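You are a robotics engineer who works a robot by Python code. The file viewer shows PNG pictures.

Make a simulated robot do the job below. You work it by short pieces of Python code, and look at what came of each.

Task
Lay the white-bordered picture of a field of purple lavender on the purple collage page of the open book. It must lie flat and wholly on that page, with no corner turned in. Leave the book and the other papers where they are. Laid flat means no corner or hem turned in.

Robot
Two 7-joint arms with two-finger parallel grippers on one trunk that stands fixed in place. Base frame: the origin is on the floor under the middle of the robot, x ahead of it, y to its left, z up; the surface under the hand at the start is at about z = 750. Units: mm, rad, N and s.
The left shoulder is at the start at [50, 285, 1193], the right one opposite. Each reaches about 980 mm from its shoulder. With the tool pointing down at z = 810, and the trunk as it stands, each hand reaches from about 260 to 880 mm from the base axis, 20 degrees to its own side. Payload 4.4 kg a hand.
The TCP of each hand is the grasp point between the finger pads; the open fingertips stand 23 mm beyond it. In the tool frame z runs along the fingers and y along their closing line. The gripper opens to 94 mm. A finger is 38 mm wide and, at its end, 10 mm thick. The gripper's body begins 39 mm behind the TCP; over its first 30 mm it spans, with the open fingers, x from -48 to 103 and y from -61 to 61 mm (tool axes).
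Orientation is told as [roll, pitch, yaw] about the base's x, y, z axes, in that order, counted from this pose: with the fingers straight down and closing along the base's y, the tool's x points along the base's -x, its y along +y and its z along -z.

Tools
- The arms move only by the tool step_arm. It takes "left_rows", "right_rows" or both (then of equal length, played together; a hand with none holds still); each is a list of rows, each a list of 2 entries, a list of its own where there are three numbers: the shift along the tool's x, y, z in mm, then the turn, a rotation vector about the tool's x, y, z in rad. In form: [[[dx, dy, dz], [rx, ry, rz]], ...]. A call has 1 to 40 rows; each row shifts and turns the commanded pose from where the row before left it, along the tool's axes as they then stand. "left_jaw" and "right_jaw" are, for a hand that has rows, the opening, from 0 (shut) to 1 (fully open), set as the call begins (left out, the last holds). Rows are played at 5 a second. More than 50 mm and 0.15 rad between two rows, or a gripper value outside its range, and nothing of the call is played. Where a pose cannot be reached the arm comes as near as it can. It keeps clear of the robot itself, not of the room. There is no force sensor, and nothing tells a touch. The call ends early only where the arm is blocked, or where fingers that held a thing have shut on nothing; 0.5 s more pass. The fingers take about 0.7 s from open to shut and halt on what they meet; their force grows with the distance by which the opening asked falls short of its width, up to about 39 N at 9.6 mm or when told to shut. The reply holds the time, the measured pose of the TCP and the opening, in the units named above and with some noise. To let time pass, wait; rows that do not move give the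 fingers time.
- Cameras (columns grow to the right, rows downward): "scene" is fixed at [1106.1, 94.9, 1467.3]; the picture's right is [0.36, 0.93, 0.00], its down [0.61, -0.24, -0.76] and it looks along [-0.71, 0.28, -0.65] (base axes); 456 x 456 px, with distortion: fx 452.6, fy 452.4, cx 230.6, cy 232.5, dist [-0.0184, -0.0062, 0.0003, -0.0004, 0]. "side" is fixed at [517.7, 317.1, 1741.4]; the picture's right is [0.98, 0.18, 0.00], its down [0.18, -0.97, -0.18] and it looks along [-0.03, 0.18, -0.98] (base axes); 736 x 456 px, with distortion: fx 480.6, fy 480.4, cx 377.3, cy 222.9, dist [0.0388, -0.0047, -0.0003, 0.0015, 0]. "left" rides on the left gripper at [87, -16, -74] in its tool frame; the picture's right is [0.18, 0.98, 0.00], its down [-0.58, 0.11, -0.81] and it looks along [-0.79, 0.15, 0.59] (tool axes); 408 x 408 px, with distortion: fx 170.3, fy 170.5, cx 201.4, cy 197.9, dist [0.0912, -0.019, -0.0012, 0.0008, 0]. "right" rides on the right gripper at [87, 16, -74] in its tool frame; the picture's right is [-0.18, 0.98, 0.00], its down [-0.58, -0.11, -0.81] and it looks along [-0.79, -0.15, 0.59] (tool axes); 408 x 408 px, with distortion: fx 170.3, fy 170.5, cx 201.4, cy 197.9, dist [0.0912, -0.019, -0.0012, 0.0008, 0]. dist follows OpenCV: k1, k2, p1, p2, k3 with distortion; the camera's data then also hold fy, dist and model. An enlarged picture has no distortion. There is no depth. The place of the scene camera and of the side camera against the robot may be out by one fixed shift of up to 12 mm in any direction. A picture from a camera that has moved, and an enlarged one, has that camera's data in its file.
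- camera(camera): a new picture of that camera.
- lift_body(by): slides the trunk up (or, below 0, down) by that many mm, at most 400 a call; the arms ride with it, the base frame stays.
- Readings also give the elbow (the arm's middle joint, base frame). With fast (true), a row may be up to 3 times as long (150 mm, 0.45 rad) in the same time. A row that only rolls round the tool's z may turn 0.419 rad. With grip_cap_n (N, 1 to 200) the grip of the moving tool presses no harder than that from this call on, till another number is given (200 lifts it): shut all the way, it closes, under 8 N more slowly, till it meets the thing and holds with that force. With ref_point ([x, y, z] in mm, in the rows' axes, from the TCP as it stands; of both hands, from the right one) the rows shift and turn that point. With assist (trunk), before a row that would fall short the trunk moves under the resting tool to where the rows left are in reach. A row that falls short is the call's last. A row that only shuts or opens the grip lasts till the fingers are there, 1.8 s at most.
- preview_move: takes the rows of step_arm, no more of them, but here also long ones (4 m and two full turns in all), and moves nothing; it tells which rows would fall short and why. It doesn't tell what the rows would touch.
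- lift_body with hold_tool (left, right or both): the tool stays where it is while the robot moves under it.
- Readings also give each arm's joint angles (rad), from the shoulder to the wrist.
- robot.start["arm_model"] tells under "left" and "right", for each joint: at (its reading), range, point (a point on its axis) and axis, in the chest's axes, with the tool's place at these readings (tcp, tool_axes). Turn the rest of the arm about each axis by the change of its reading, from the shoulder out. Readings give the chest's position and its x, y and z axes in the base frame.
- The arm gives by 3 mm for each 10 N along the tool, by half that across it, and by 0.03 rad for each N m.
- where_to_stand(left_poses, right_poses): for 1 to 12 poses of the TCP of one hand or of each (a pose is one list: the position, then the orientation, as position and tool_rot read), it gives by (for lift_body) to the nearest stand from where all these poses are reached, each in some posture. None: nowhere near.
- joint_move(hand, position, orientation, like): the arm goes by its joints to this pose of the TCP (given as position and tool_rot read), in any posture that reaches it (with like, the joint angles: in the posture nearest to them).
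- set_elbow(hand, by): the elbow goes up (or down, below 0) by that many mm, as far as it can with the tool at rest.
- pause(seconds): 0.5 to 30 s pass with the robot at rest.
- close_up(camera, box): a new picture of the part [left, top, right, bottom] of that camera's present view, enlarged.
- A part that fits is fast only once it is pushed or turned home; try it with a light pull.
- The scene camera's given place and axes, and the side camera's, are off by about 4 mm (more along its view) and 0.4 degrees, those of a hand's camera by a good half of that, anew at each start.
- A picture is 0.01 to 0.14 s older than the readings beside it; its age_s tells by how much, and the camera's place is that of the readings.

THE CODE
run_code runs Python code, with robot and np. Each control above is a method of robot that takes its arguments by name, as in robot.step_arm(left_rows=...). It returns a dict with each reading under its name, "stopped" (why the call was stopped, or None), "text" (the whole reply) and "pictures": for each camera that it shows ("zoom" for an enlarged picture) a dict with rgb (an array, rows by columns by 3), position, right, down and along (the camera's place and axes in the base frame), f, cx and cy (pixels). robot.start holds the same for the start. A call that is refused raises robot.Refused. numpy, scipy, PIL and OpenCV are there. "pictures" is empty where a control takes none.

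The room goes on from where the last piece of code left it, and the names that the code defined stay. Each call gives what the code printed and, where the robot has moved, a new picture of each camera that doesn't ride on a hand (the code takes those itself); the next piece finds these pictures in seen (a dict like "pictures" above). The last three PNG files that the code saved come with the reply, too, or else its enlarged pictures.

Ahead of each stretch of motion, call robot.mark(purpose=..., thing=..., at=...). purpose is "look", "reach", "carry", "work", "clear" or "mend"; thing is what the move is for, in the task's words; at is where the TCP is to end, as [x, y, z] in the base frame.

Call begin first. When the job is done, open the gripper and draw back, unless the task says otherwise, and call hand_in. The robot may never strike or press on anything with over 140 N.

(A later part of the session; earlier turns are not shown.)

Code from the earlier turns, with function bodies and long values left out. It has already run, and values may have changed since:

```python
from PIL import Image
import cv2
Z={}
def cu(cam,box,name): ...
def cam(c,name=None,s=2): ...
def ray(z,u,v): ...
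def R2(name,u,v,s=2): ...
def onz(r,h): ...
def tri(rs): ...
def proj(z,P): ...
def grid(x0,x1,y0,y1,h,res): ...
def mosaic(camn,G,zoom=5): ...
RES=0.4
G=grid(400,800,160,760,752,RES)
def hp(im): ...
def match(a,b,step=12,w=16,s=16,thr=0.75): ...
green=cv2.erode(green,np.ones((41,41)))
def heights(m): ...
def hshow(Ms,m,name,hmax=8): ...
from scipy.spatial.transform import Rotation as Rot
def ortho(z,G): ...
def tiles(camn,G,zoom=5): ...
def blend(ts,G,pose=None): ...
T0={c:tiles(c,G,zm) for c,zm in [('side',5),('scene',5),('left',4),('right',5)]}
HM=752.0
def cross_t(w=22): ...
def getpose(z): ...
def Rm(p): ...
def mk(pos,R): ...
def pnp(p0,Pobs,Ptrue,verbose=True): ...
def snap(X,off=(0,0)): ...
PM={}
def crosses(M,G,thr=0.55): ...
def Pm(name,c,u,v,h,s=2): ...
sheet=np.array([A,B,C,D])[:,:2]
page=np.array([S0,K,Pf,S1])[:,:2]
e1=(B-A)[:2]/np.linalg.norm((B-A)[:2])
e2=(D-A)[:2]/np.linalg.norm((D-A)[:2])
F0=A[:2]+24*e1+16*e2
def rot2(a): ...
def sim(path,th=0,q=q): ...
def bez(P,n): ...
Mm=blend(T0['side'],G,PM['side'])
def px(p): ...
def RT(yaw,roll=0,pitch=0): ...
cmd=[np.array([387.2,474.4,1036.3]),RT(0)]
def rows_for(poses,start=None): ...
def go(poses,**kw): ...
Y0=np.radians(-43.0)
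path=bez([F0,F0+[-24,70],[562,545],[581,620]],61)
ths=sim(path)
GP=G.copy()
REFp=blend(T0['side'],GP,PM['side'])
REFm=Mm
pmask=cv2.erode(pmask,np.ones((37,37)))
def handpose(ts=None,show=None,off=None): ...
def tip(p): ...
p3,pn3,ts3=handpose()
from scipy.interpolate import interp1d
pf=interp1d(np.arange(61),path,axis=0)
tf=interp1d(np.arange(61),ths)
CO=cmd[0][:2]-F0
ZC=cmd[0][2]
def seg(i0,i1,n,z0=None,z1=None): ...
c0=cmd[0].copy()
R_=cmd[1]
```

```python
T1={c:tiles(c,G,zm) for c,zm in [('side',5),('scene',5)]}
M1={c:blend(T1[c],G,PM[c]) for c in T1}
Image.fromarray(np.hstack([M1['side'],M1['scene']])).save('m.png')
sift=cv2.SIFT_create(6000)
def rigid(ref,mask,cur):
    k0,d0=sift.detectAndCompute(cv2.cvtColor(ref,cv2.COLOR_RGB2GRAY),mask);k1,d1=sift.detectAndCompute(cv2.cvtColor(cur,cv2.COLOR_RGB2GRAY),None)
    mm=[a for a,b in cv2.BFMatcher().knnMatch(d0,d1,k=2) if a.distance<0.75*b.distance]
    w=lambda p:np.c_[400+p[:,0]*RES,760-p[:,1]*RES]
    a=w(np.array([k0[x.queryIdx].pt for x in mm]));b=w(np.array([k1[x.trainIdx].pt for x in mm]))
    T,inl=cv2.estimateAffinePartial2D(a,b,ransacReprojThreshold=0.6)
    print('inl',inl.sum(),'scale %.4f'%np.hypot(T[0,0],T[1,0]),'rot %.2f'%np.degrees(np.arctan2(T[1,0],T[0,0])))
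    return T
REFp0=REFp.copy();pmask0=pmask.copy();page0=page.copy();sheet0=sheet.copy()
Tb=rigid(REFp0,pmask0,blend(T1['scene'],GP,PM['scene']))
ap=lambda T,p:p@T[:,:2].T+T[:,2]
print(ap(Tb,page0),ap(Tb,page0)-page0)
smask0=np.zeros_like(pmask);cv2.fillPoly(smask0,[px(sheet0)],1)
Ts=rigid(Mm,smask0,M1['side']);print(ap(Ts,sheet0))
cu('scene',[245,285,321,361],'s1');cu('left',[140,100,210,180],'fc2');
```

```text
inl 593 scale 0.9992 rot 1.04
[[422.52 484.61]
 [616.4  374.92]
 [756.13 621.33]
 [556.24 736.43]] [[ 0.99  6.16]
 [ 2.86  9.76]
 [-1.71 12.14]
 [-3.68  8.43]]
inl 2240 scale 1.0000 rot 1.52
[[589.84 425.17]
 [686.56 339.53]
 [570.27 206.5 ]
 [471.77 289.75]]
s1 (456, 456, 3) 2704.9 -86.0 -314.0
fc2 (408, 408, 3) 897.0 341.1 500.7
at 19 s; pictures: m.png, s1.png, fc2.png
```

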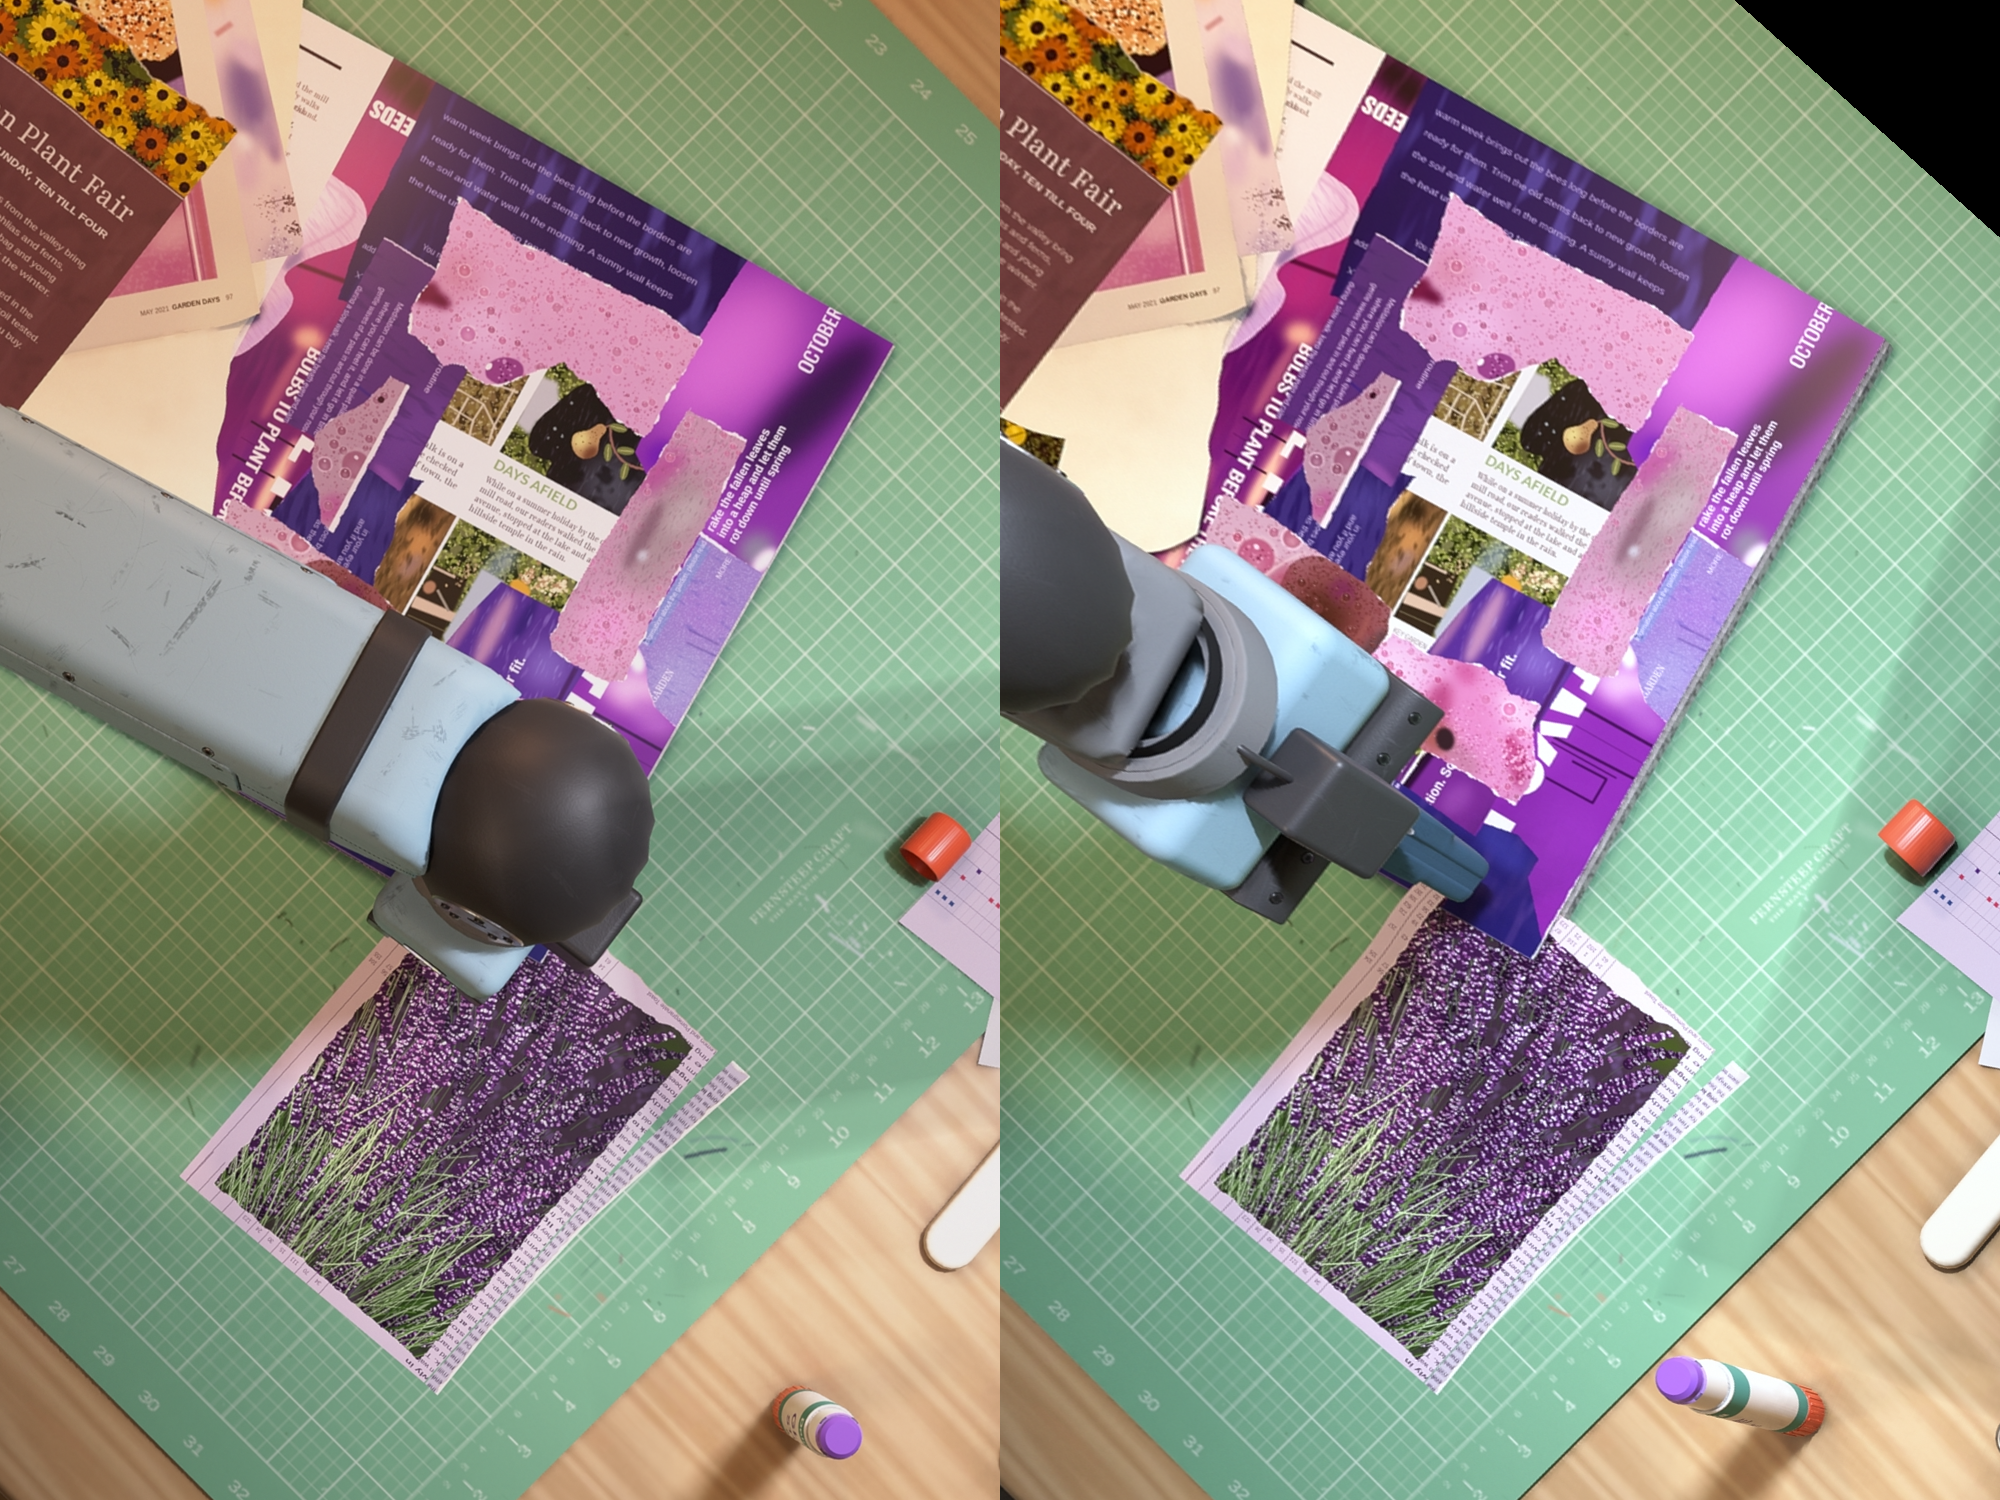

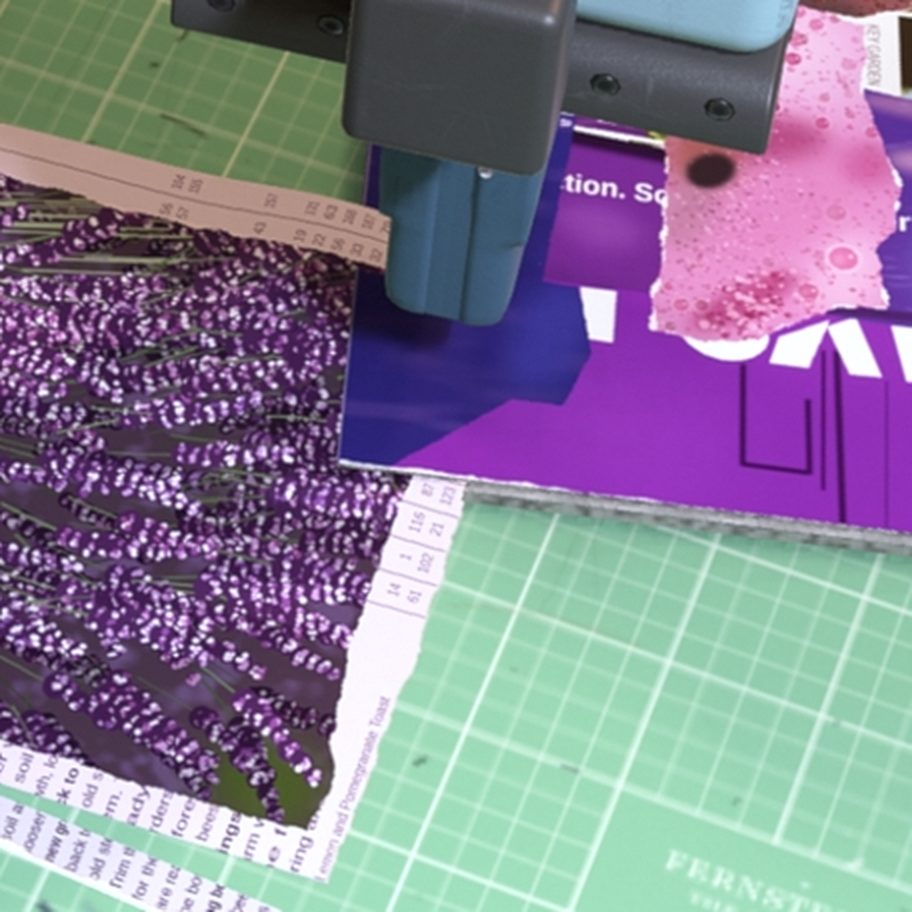

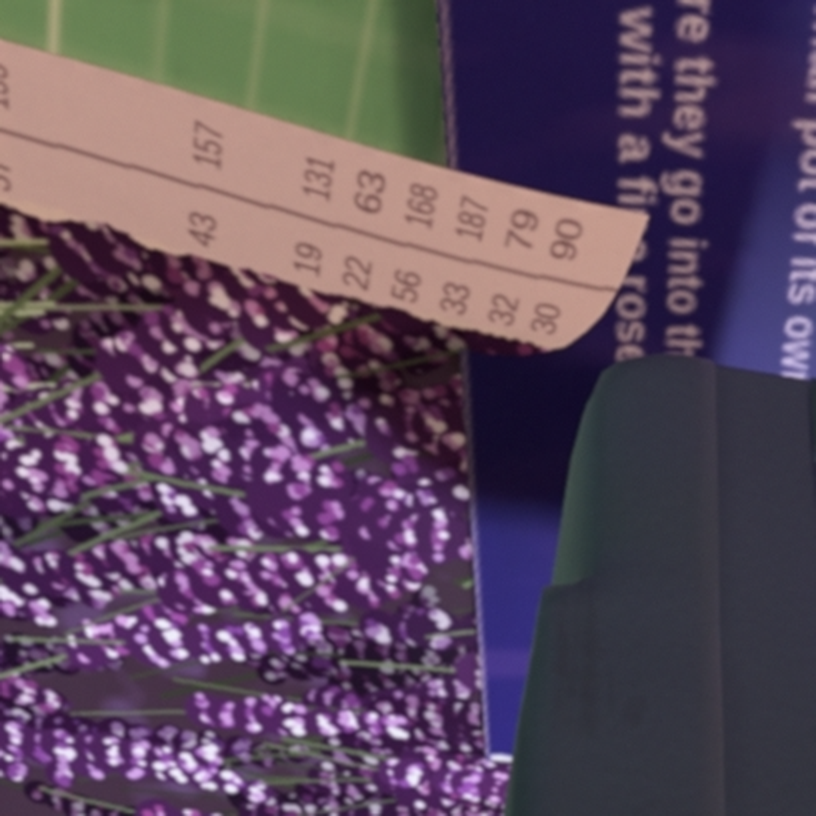

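```python
Hm=np.eye(3);Ps=PM['side']['position'];Pc=PM['scene']['position']
m=match(hp(M1['side']),hp(M1['scene']));hshow(M1['side'],m,'hm.png')
# hand camera against scene camera
ts4=[robot.close_up(camera='left',box=[u,v,u+110,v+110])['pictures']['zoom'] for u in (0,100,200,298) for v in (0,100)]
def handpose_mat(ts,off,REF=None,mask=None,dmax=330):
    REF=REFm if REF is None else REF;mask=green if mask is None else mask
    pn=getpose(ts[0]);p=dict(pn);p['position']=p['position']-off
    for it,s in enumerate([7,5,4]):
        M=blend(ts,G,p);mm=match(hp(M),hp(REF),step=12,w=16,s=s,thr=0.72)
        a=G[mm[:,1].astype(int),mm[:,0].astype(int)];b=a+np.c_[(mm[:,2]-mm[:,0])*RES,-(mm[:,3]-mm[:,1])*RES,0*mm[:,0]]
        k=(mask[mm[:,3].astype(int),mm[:,2].astype(int)]>0)&(np.linalg.norm(a-p['position'],axis=1)<dmax)
        p=pnp(p,a[k],b[k],it==2)
    print('  ncc',np.median(mm[k,4]),'cam',p['position'],'nominal-mat',pn['position']-p['position'],'rot',np.degrees(Rot.from_matrix(Rm(p)@Rm(pn).T).as_rotvec()))
    return p
p4=handpose_mat(ts4,np.array([-5.8,9.3,1.6]));print(tip(p4),cmd[0]-tip(p4))
Ml=blend(ts4,G,p4);Ps=p4['position']
m=match(hp(Ml),hp(M1['scene']),step=6,w=8,s=24,thr=0.8)
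P,h,e=heights(m);im=cv2.resize((Ml*0.6).astype(np.uint8)[700:1150,300:750],None,fx=3,fy=3)
for (c,r_,*_),hh,ee in zip(m,h,e):
    if ee<0.4 and (c-32)%12==0 and (r_-32)%12==0: cv2.putText(im,'%.1f'%hh,(int(c-300)*3-12,int(r_-700)*3+4),0,0.45,(255,255,255),1)
Image.fromarray(im).save('hm2.png');Ps=PM['side']['position']
```

```text
n 278 med res 0.017 dpos [ 0. -0.  0.] drot deg [0. 0. 0.]
  ncc 0.9774280488491058 cam [519.21 443.55 869.43] nominal-mat [-6.51  9.05  2.37] rot [ 0.04  0.01 -0.09]
[593.83 406.91 775.3 ] [-1.6   5.71 22.7 ]
at 19 s; pictures: hm.png, hm2.png
```

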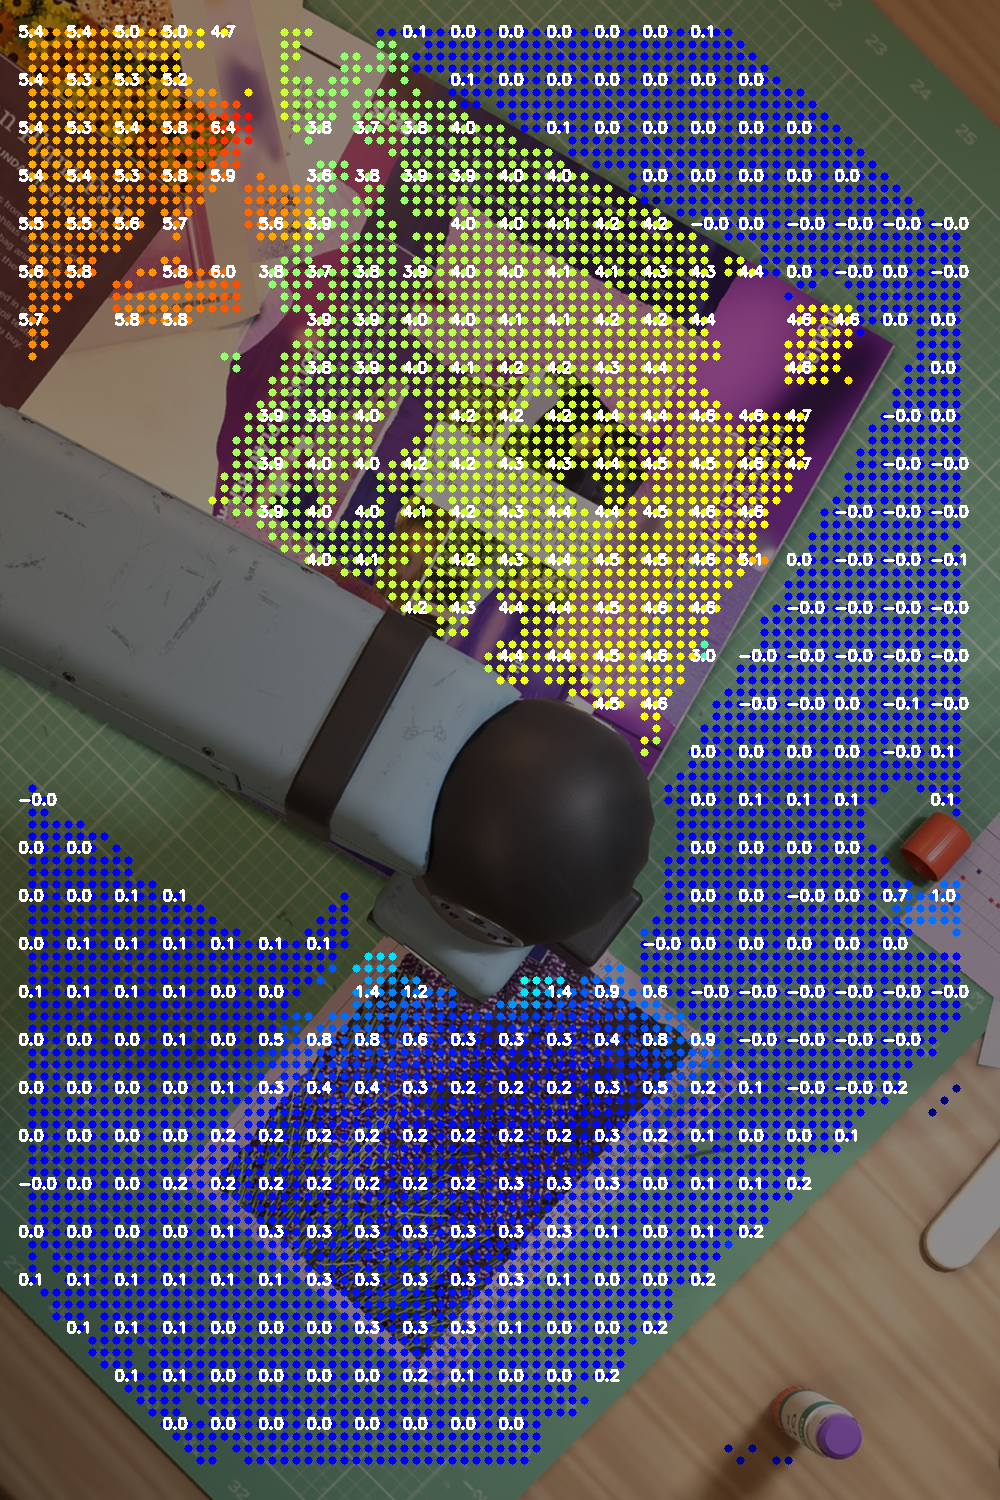

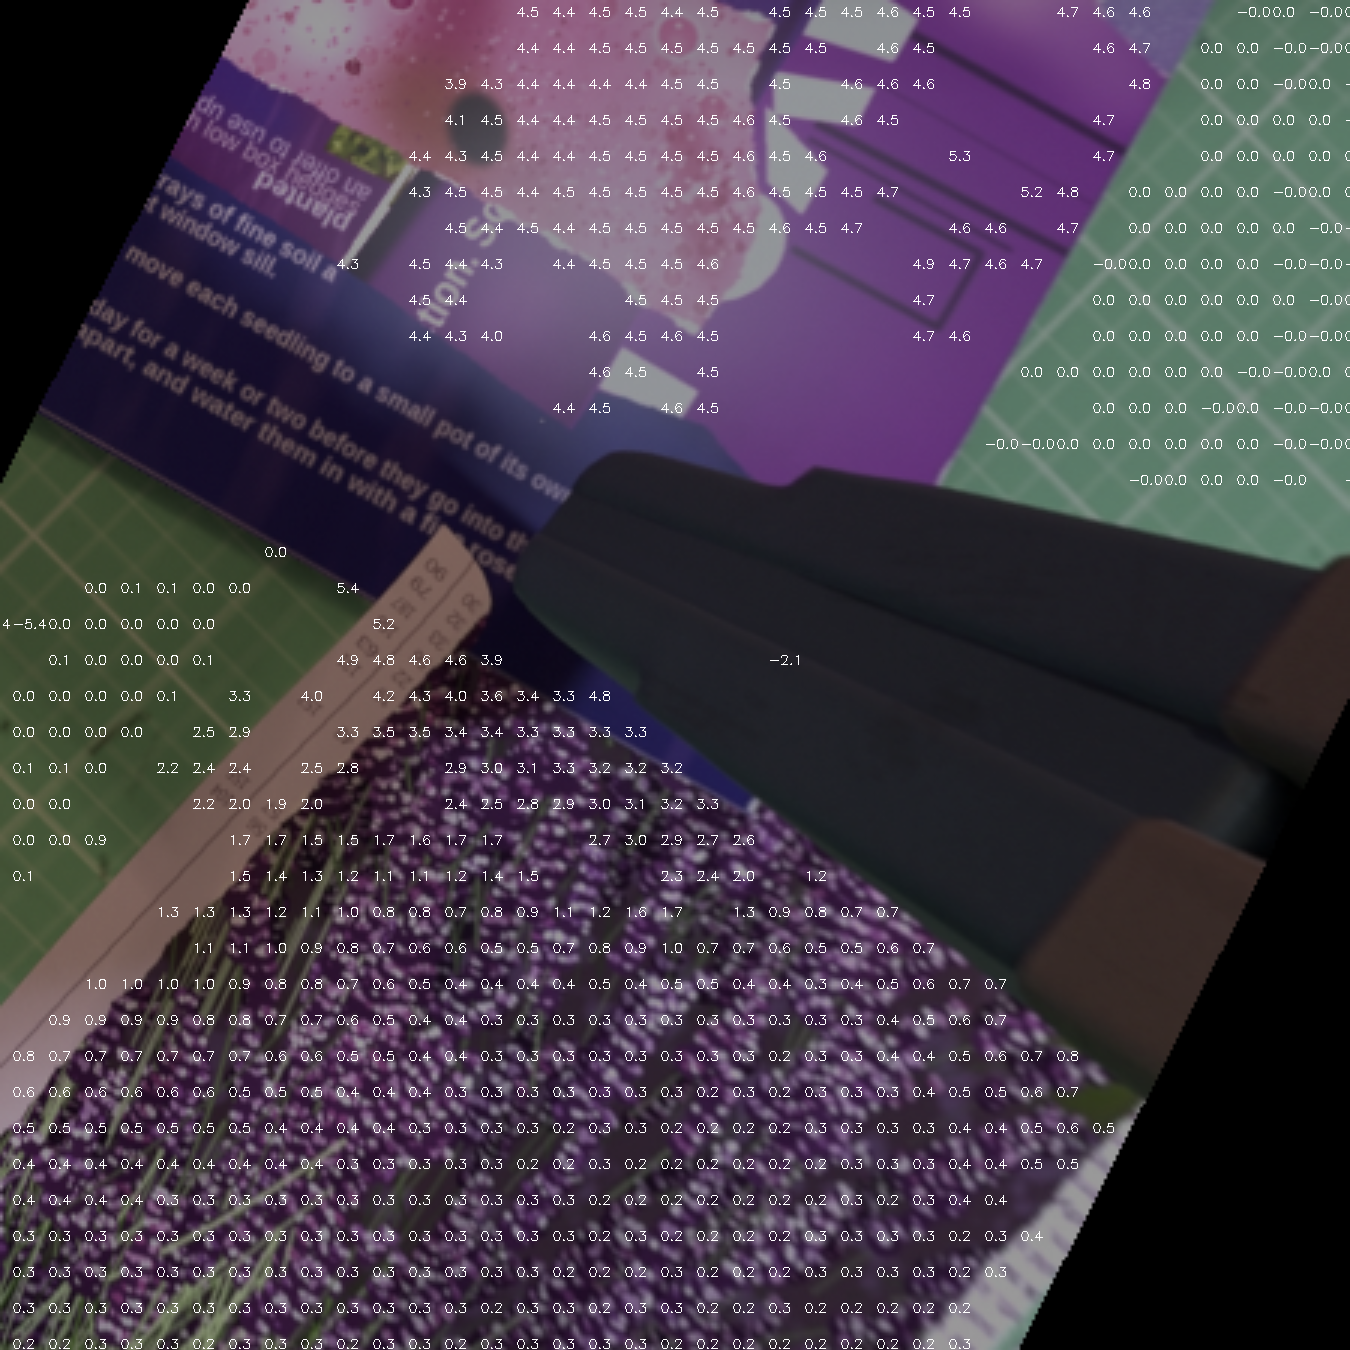

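```python
def sheetgrid(T,res=0.3):
    a=np.arange(-8,152,res);b=np.arange(-8,190,res)
    Bq,Aq=np.meshgrid(b,a)
    P=sheet0[0]+Aq[...,None]*e1+Bq[...,None]*e2
    return ap(T,P),Aq,Bq
def sweep(ta,pa,tb,pb,P,hs,sig=6):
    S=[]
    def sub(ts,p):
        GG=np.dstack([P,np.full(P.shape[:2],HM)])[::10,::10]
        return [t for t in ts if ortho({**t,**p},GG)[1].max()>0]
    ta=sub(ta,pa);tb=sub(tb,pb)
    for h in hs:
        GG=np.dstack([P,np.full(P.shape[:2],HM+h)])
        a=hp(blend(ta,GG,pa));b=hp(blend(tb,GG,pb));bl=lambda x:cv2.GaussianBlur(x,(0,0),sig)
        S.append(bl(a*b)/np.sqrt(bl(a*a)*bl(b*b)+1e-3))
    S=np.array(S);k=np.clip(S.argmax(0),1,len(hs)-2);I,J=np.indices(k.shape)
    s0,s1,s2=S[k-1,I,J],S[k,I,J],S[k+1,I,J]
    return hs[k]+(hs[1]-hs[0])*np.clip((s0-s2)/(2*(s0+s2-2*s1)-1e-9),-1,1),s1
I23=np.eye(3)[:2]
hs=np.arange(-0.6,6.5,0.3)
P0,Aq,Bq=sheetgrid(I23);H0,Q0=sweep(T0['side'],PM['side'],T0['scene'],PM['scene'],P0,hs)
P1,_,_=sheetgrid(Ts);H1,Q1=sweep(ts4,p4,T1['scene'],PM['scene'],P1,hs)
H1b,Q1b=sweep(T1['side'],PM['side'],T1['scene'],PM['scene'],P1,hs);H1=np.where(Q1b>Q1,H1b,H1);Q1=np.maximum(Q1,Q1b)
def cm(H,Q,per=1.0):
    im=cv2.applyColorMap(np.uint8((H%per)/per*255),cv2.COLORMAP_HSV);im[Q<0.8]=0
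    for t in range(0,190,10):
        c=int((t+8)/0.3);cv2.putText(im,str(t),(c-8,12),0,0.35,(255,255,255),1);cv2.putText(im,str(t),(0,c+4),0,0.35,(255,255,255),1)
    return im
Image.fromarray(cv2.resize(np.hstack([cm(H0,Q0),cm(H1,Q1)]),None,fx=1.5,fy=1.5)).save('hh.png')
# mat thickness
Gw=grid(640,790,170,260,0,0.4)[...,:2];Hw,Qw=sweep(T0['side'],PM['side'],T0['scene'],PM['scene'],Gw,np.arange(-6,2,0.4),15);print(np.percentile(Hw[Qw>0.7],[10,25,50,75]))
```

```text
[-2.19 -2.12 -2.02 -0.87]
at 19 s; pictures: hh.png
```

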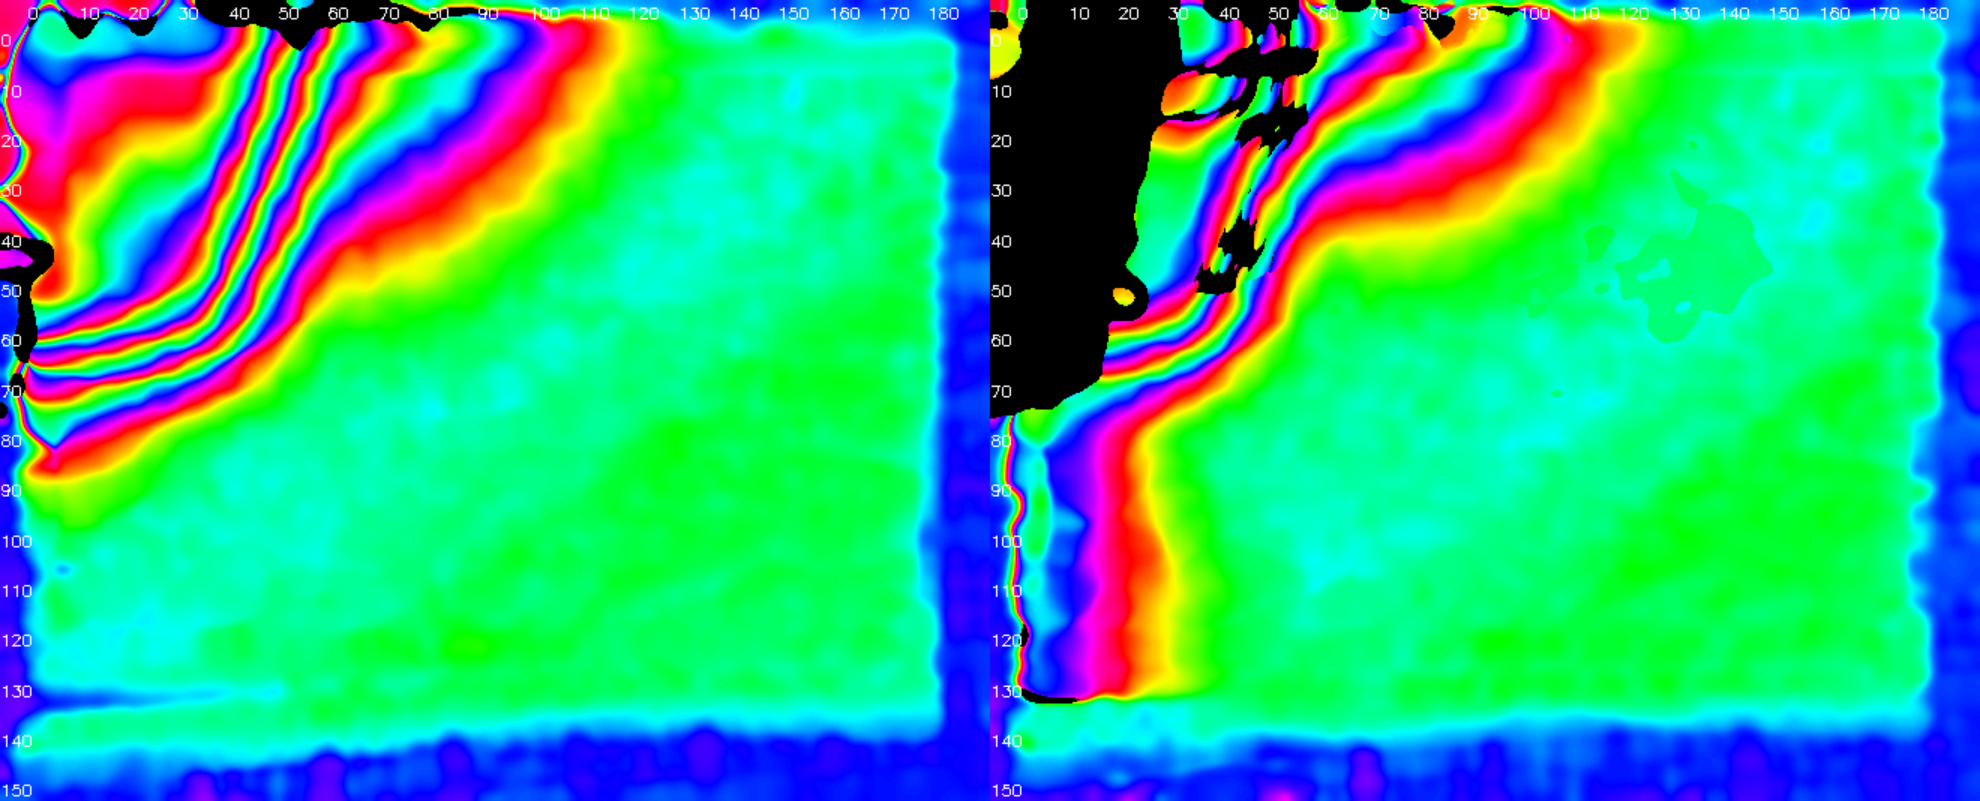

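```python
sh1=ap(Ts,sheet0);E1=Ts[:,:2]@e1;E2=Ts[:,:2]@e2
Gp=(sh1[2]+sh1[3])/2-29.8*E2;Y1=np.arctan2(E1[1],E1[0])+np.radians(0.7);print(Gp,np.degrees(Y1))
CT=np.array([-1.5,5.7,23.0])
tgt=np.r_[Gp,HM+4.5]+CT;c0=cmd[0].copy();y0=Y0+ths[6]
def bpath(P,n,Rf,ease=1.0):
    s=np.linspace(0,1,n+1)[1:];s=ease*(3*s**2-2*s**3)+(1-ease)*s;P=np.array(P,float)
    return [((1-t)**3*P[0]+3*t*(1-t)**2*P[1]+3*t*t*(1-t)*P[2]+t**3*P[3],Rf(t)) for t in s]
robot.mark(purpose='reach',thing='white-bordered lavender picture',at=(tgt-[0,0,6]).tolist())
r=go(bpath([c0,c0+[-20,-55,6],tgt+[2,6,26],tgt],9,lambda t:RT(y0+(Y1-y0)*t)),left_jaw=55/94)
def ltiles(): return [robot.close_up(camera='left',box=[u,v,u+110,v+110])['pictures']['zoom'] for u in (0,100,200,298) for v in (0,100)]
ts5=ltiles();p5=handpose_mat(ts5,np.array([-6,9.5,2]));print('tip',tip(p5),cmd[0]-tip(p5))
cam('left','l1');cu('scene',[170,265,270,365],'s1');
```

```text
[540.61 270.59] -40.82166655948016
cmd [539.11 276.29 779.5 ] meas [539.4, 277.6, 777.6] [0.0, -0.002, -0.708] 55.1 stopped None t 21.4 chest [-0.2, -0.2, 1192.0]
  n 192 med res 0.012 dpos [ 0. -0.  0.] drot deg [ 0.  0. -0.]
  ncc 0.974943995475769 cam [468.44 311.54 848.85] nominal-mat [-5.74  8.56  1.85] rot [-0.04  0.01 -0.  ]
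tip [541.03 271.14 754.67] [-1.93  5.14 24.83]
s1 (456, 456, 3) 2057.1 275.9 -147.7
at 21 s; pictures: scene, side, l1.png, s1.png
```

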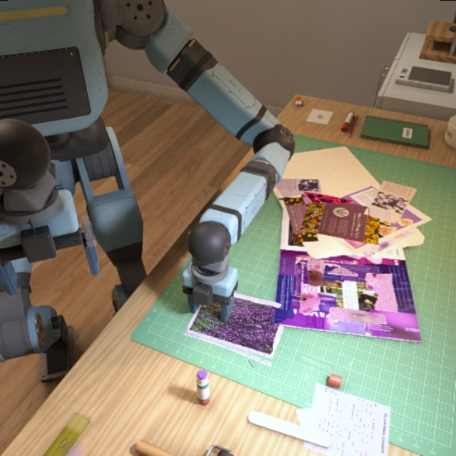

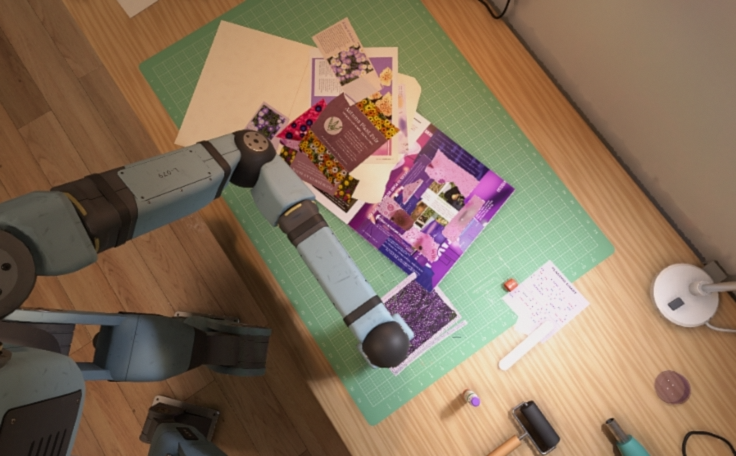

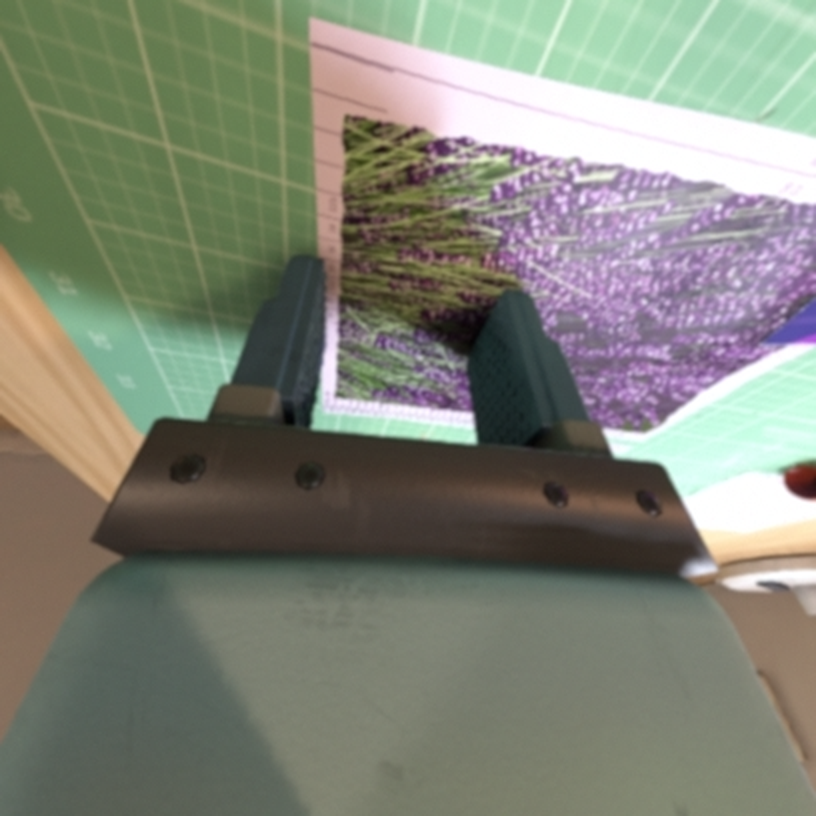

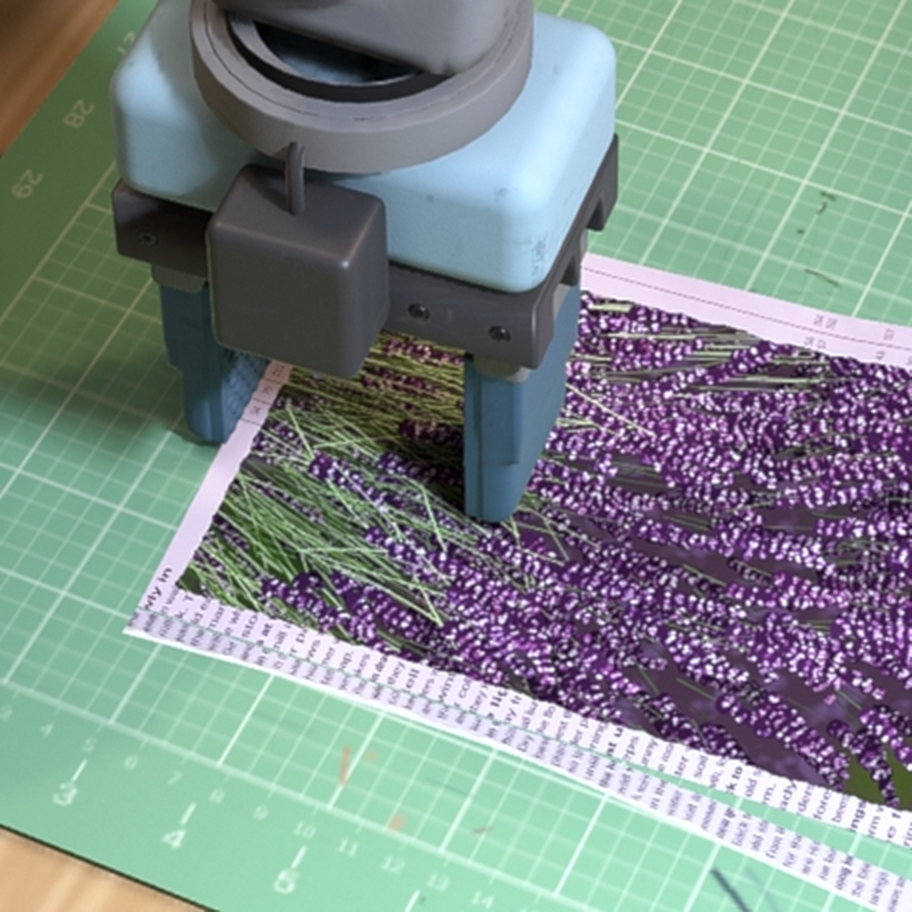

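```python
c0=cmd[0].copy()
r=go([(c0+[0,0,-6.0*b],RT(Y1)) for b in (.5,.85,1)])
def quick(off=np.array([-6,9.,2])):
    z=robot.camera(camera='left')['pictures']['left'];Z['l1']=z
    Image.fromarray(z['rgb']).resize((816,816),Image.LANCZOS).save('l1.png')
    return z
zq=robot.close_up(camera='left',box=[20,0,200,180])['pictures']['zoom']
cu('left',[130,80,290,240],'fc2');cu('scene',[175,280,251,356],'s1');
p6=handpose_mat([zq],np.array([-6,9.,2]));print('tip',tip(p6),cmd[0]-tip(p6))
```

```text
cmd [539.11 276.29 773.5 ] meas [538.7, 276.2, 775.8] [0.0, -0.002, -0.708] 55.1 stopped None t 22.1 chest [-0.9, -0.5, 1192.1]
fc2 (408, 408, 3) 444.2 182.9 297.1
s1 (456, 456, 3) 2710.8 333.3 -284.9
  n 126 med res 0.011 dpos [-0.   -0.01  0.02] drot deg [ 0.01 -0.   -0.  ]
  ncc 0.9784196019172668 cam [468.09 311.54 847.02] nominal-mat [-7.19  8.96  1.48] rot [ 0.15 -0.1  -0.15]
tip [540.74 271.15 752.88] [-1.64  5.13 20.62]
at 22 s; pictures: scene, side, fc2.png, s1.png
```

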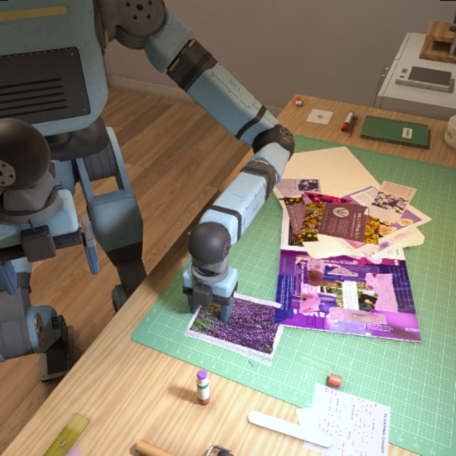

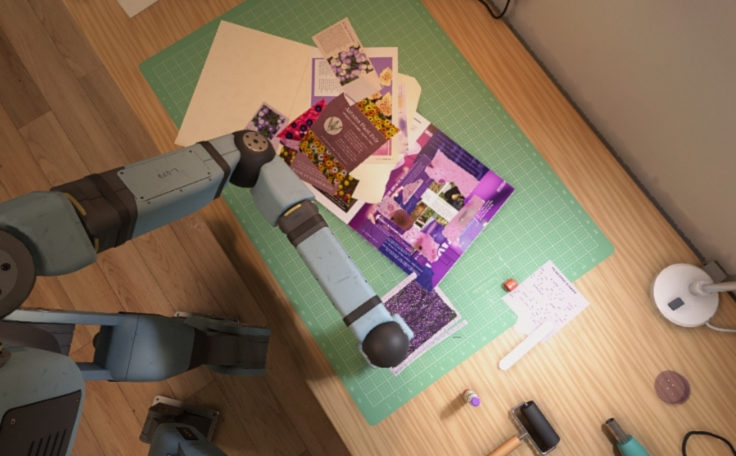

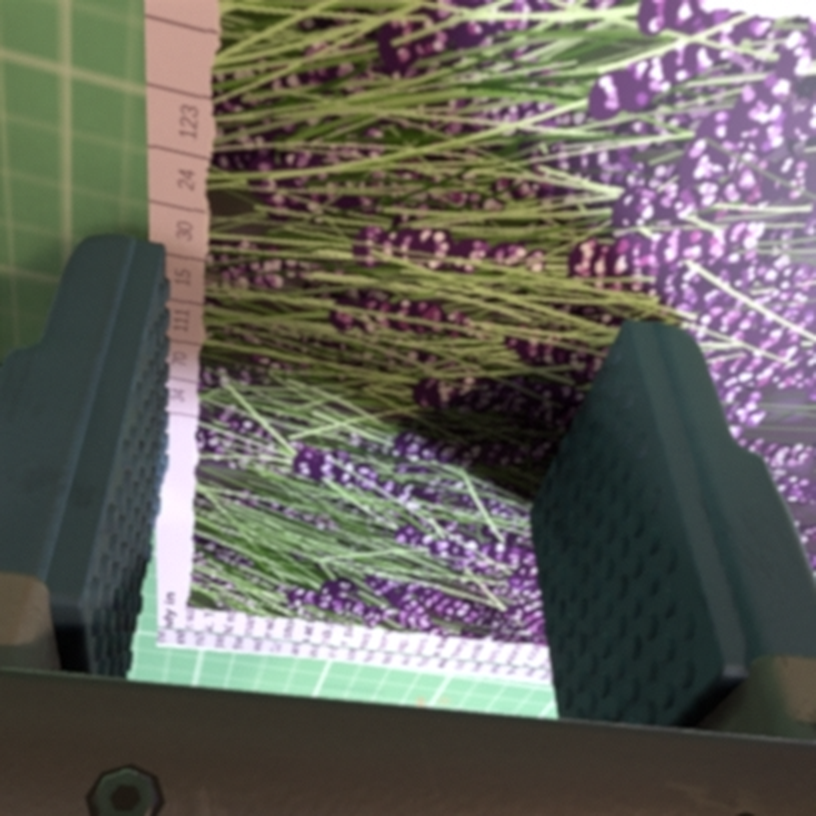

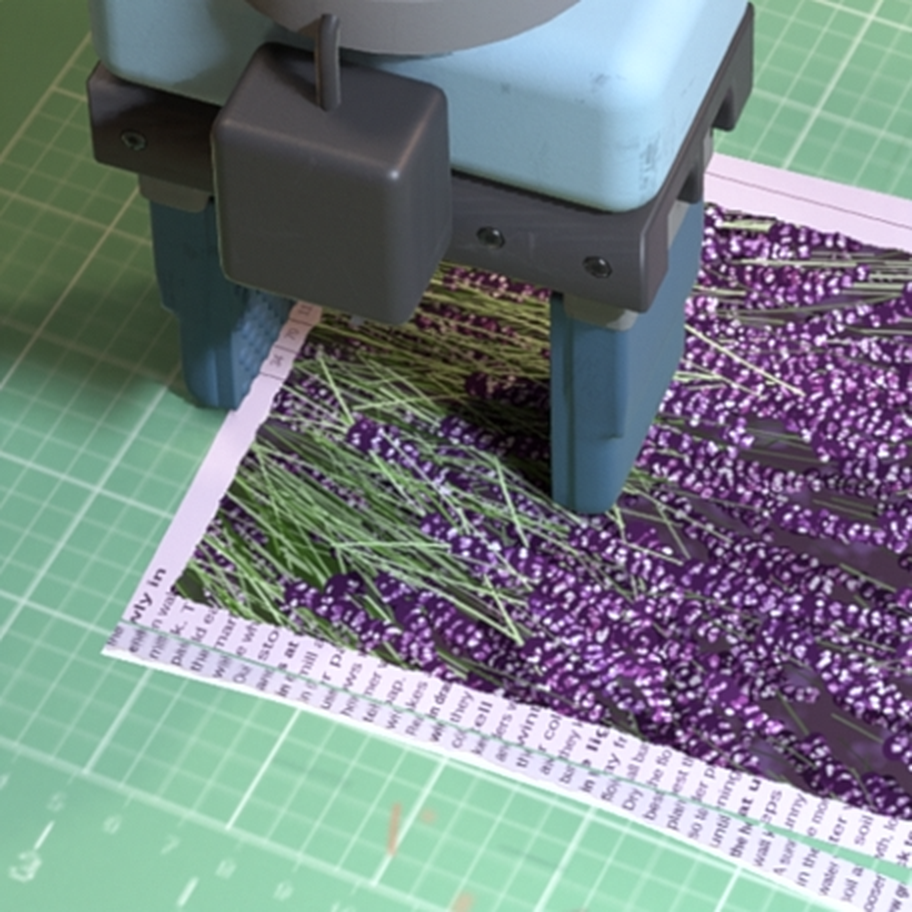

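```python
r=go([(cmd[0].copy(),cmd[1])],left_jaw=38/94)
cam('left','l1');cu('scene',[170,260,310,400],'s1');
```

```text
cmd [539.11 276.29 773.5 ] meas [538.8, 275.9, 775.8] [-0.002, -0.003, -0.711] 38.3 stopped None t 23.1 chest [-0.9, -0.4, 1192.0]
s1 (456, 456, 3) 1468.0 197.2 -89.3
at 23 s; pictures: scene, side, l1.png, s1.png
```

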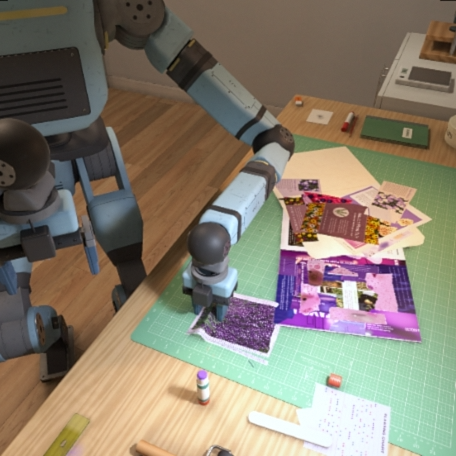

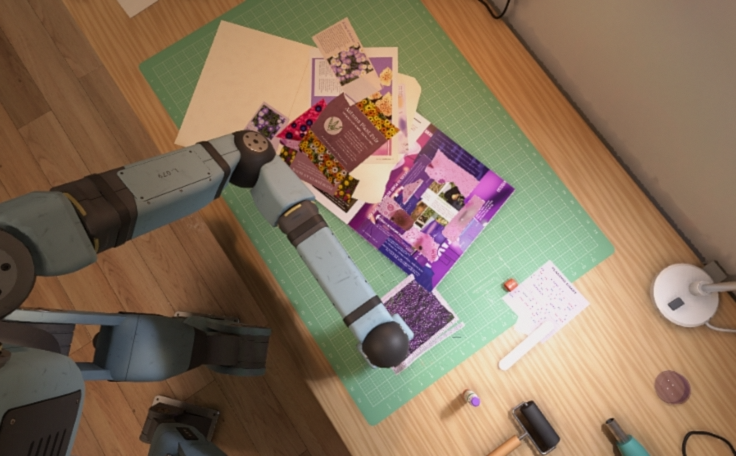

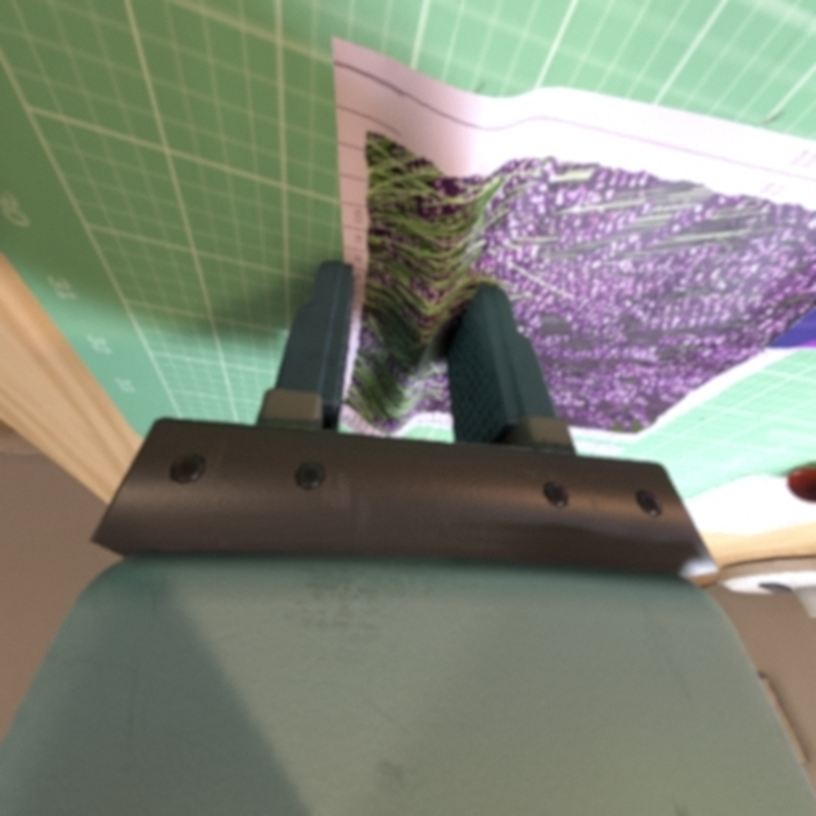

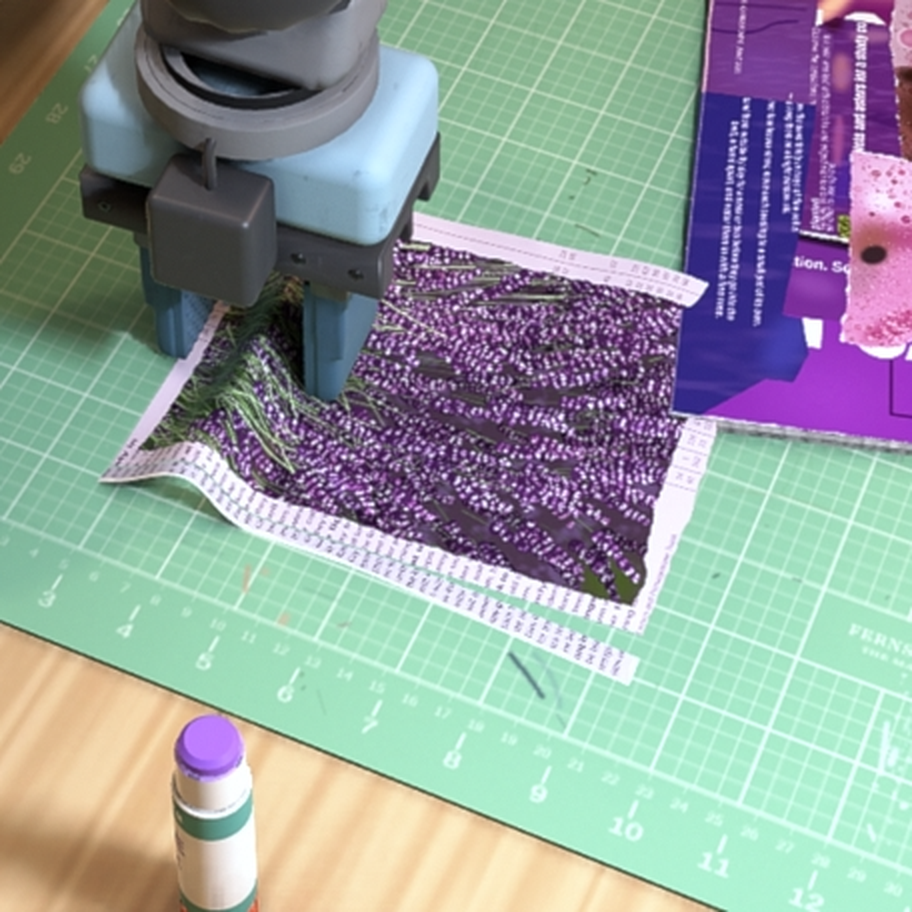

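```python
r=go([(cmd[0].copy(),cmd[1])],left_jaw=0.0,grip_cap_n=12)
cam('left','l1');cu('scene',[170,260,310,400],'s1');cu('left',[150,20,270,220],'fc2');
```

```text
cmd [539.11 276.29 773.5 ] meas [539.0, 275.9, 775.9] [0.004, 0.001, -0.712] 1.3 stopped None t 26.1 chest [-0.7, -0.5, 1192.0]
s1 (456, 456, 3) 1468.0 197.2 -89.3
fc2 (408, 408, 3) 370.3 185.9 360.0
at 26 s; pictures: scene, side, l1.png, s1.png, fc2.png
```

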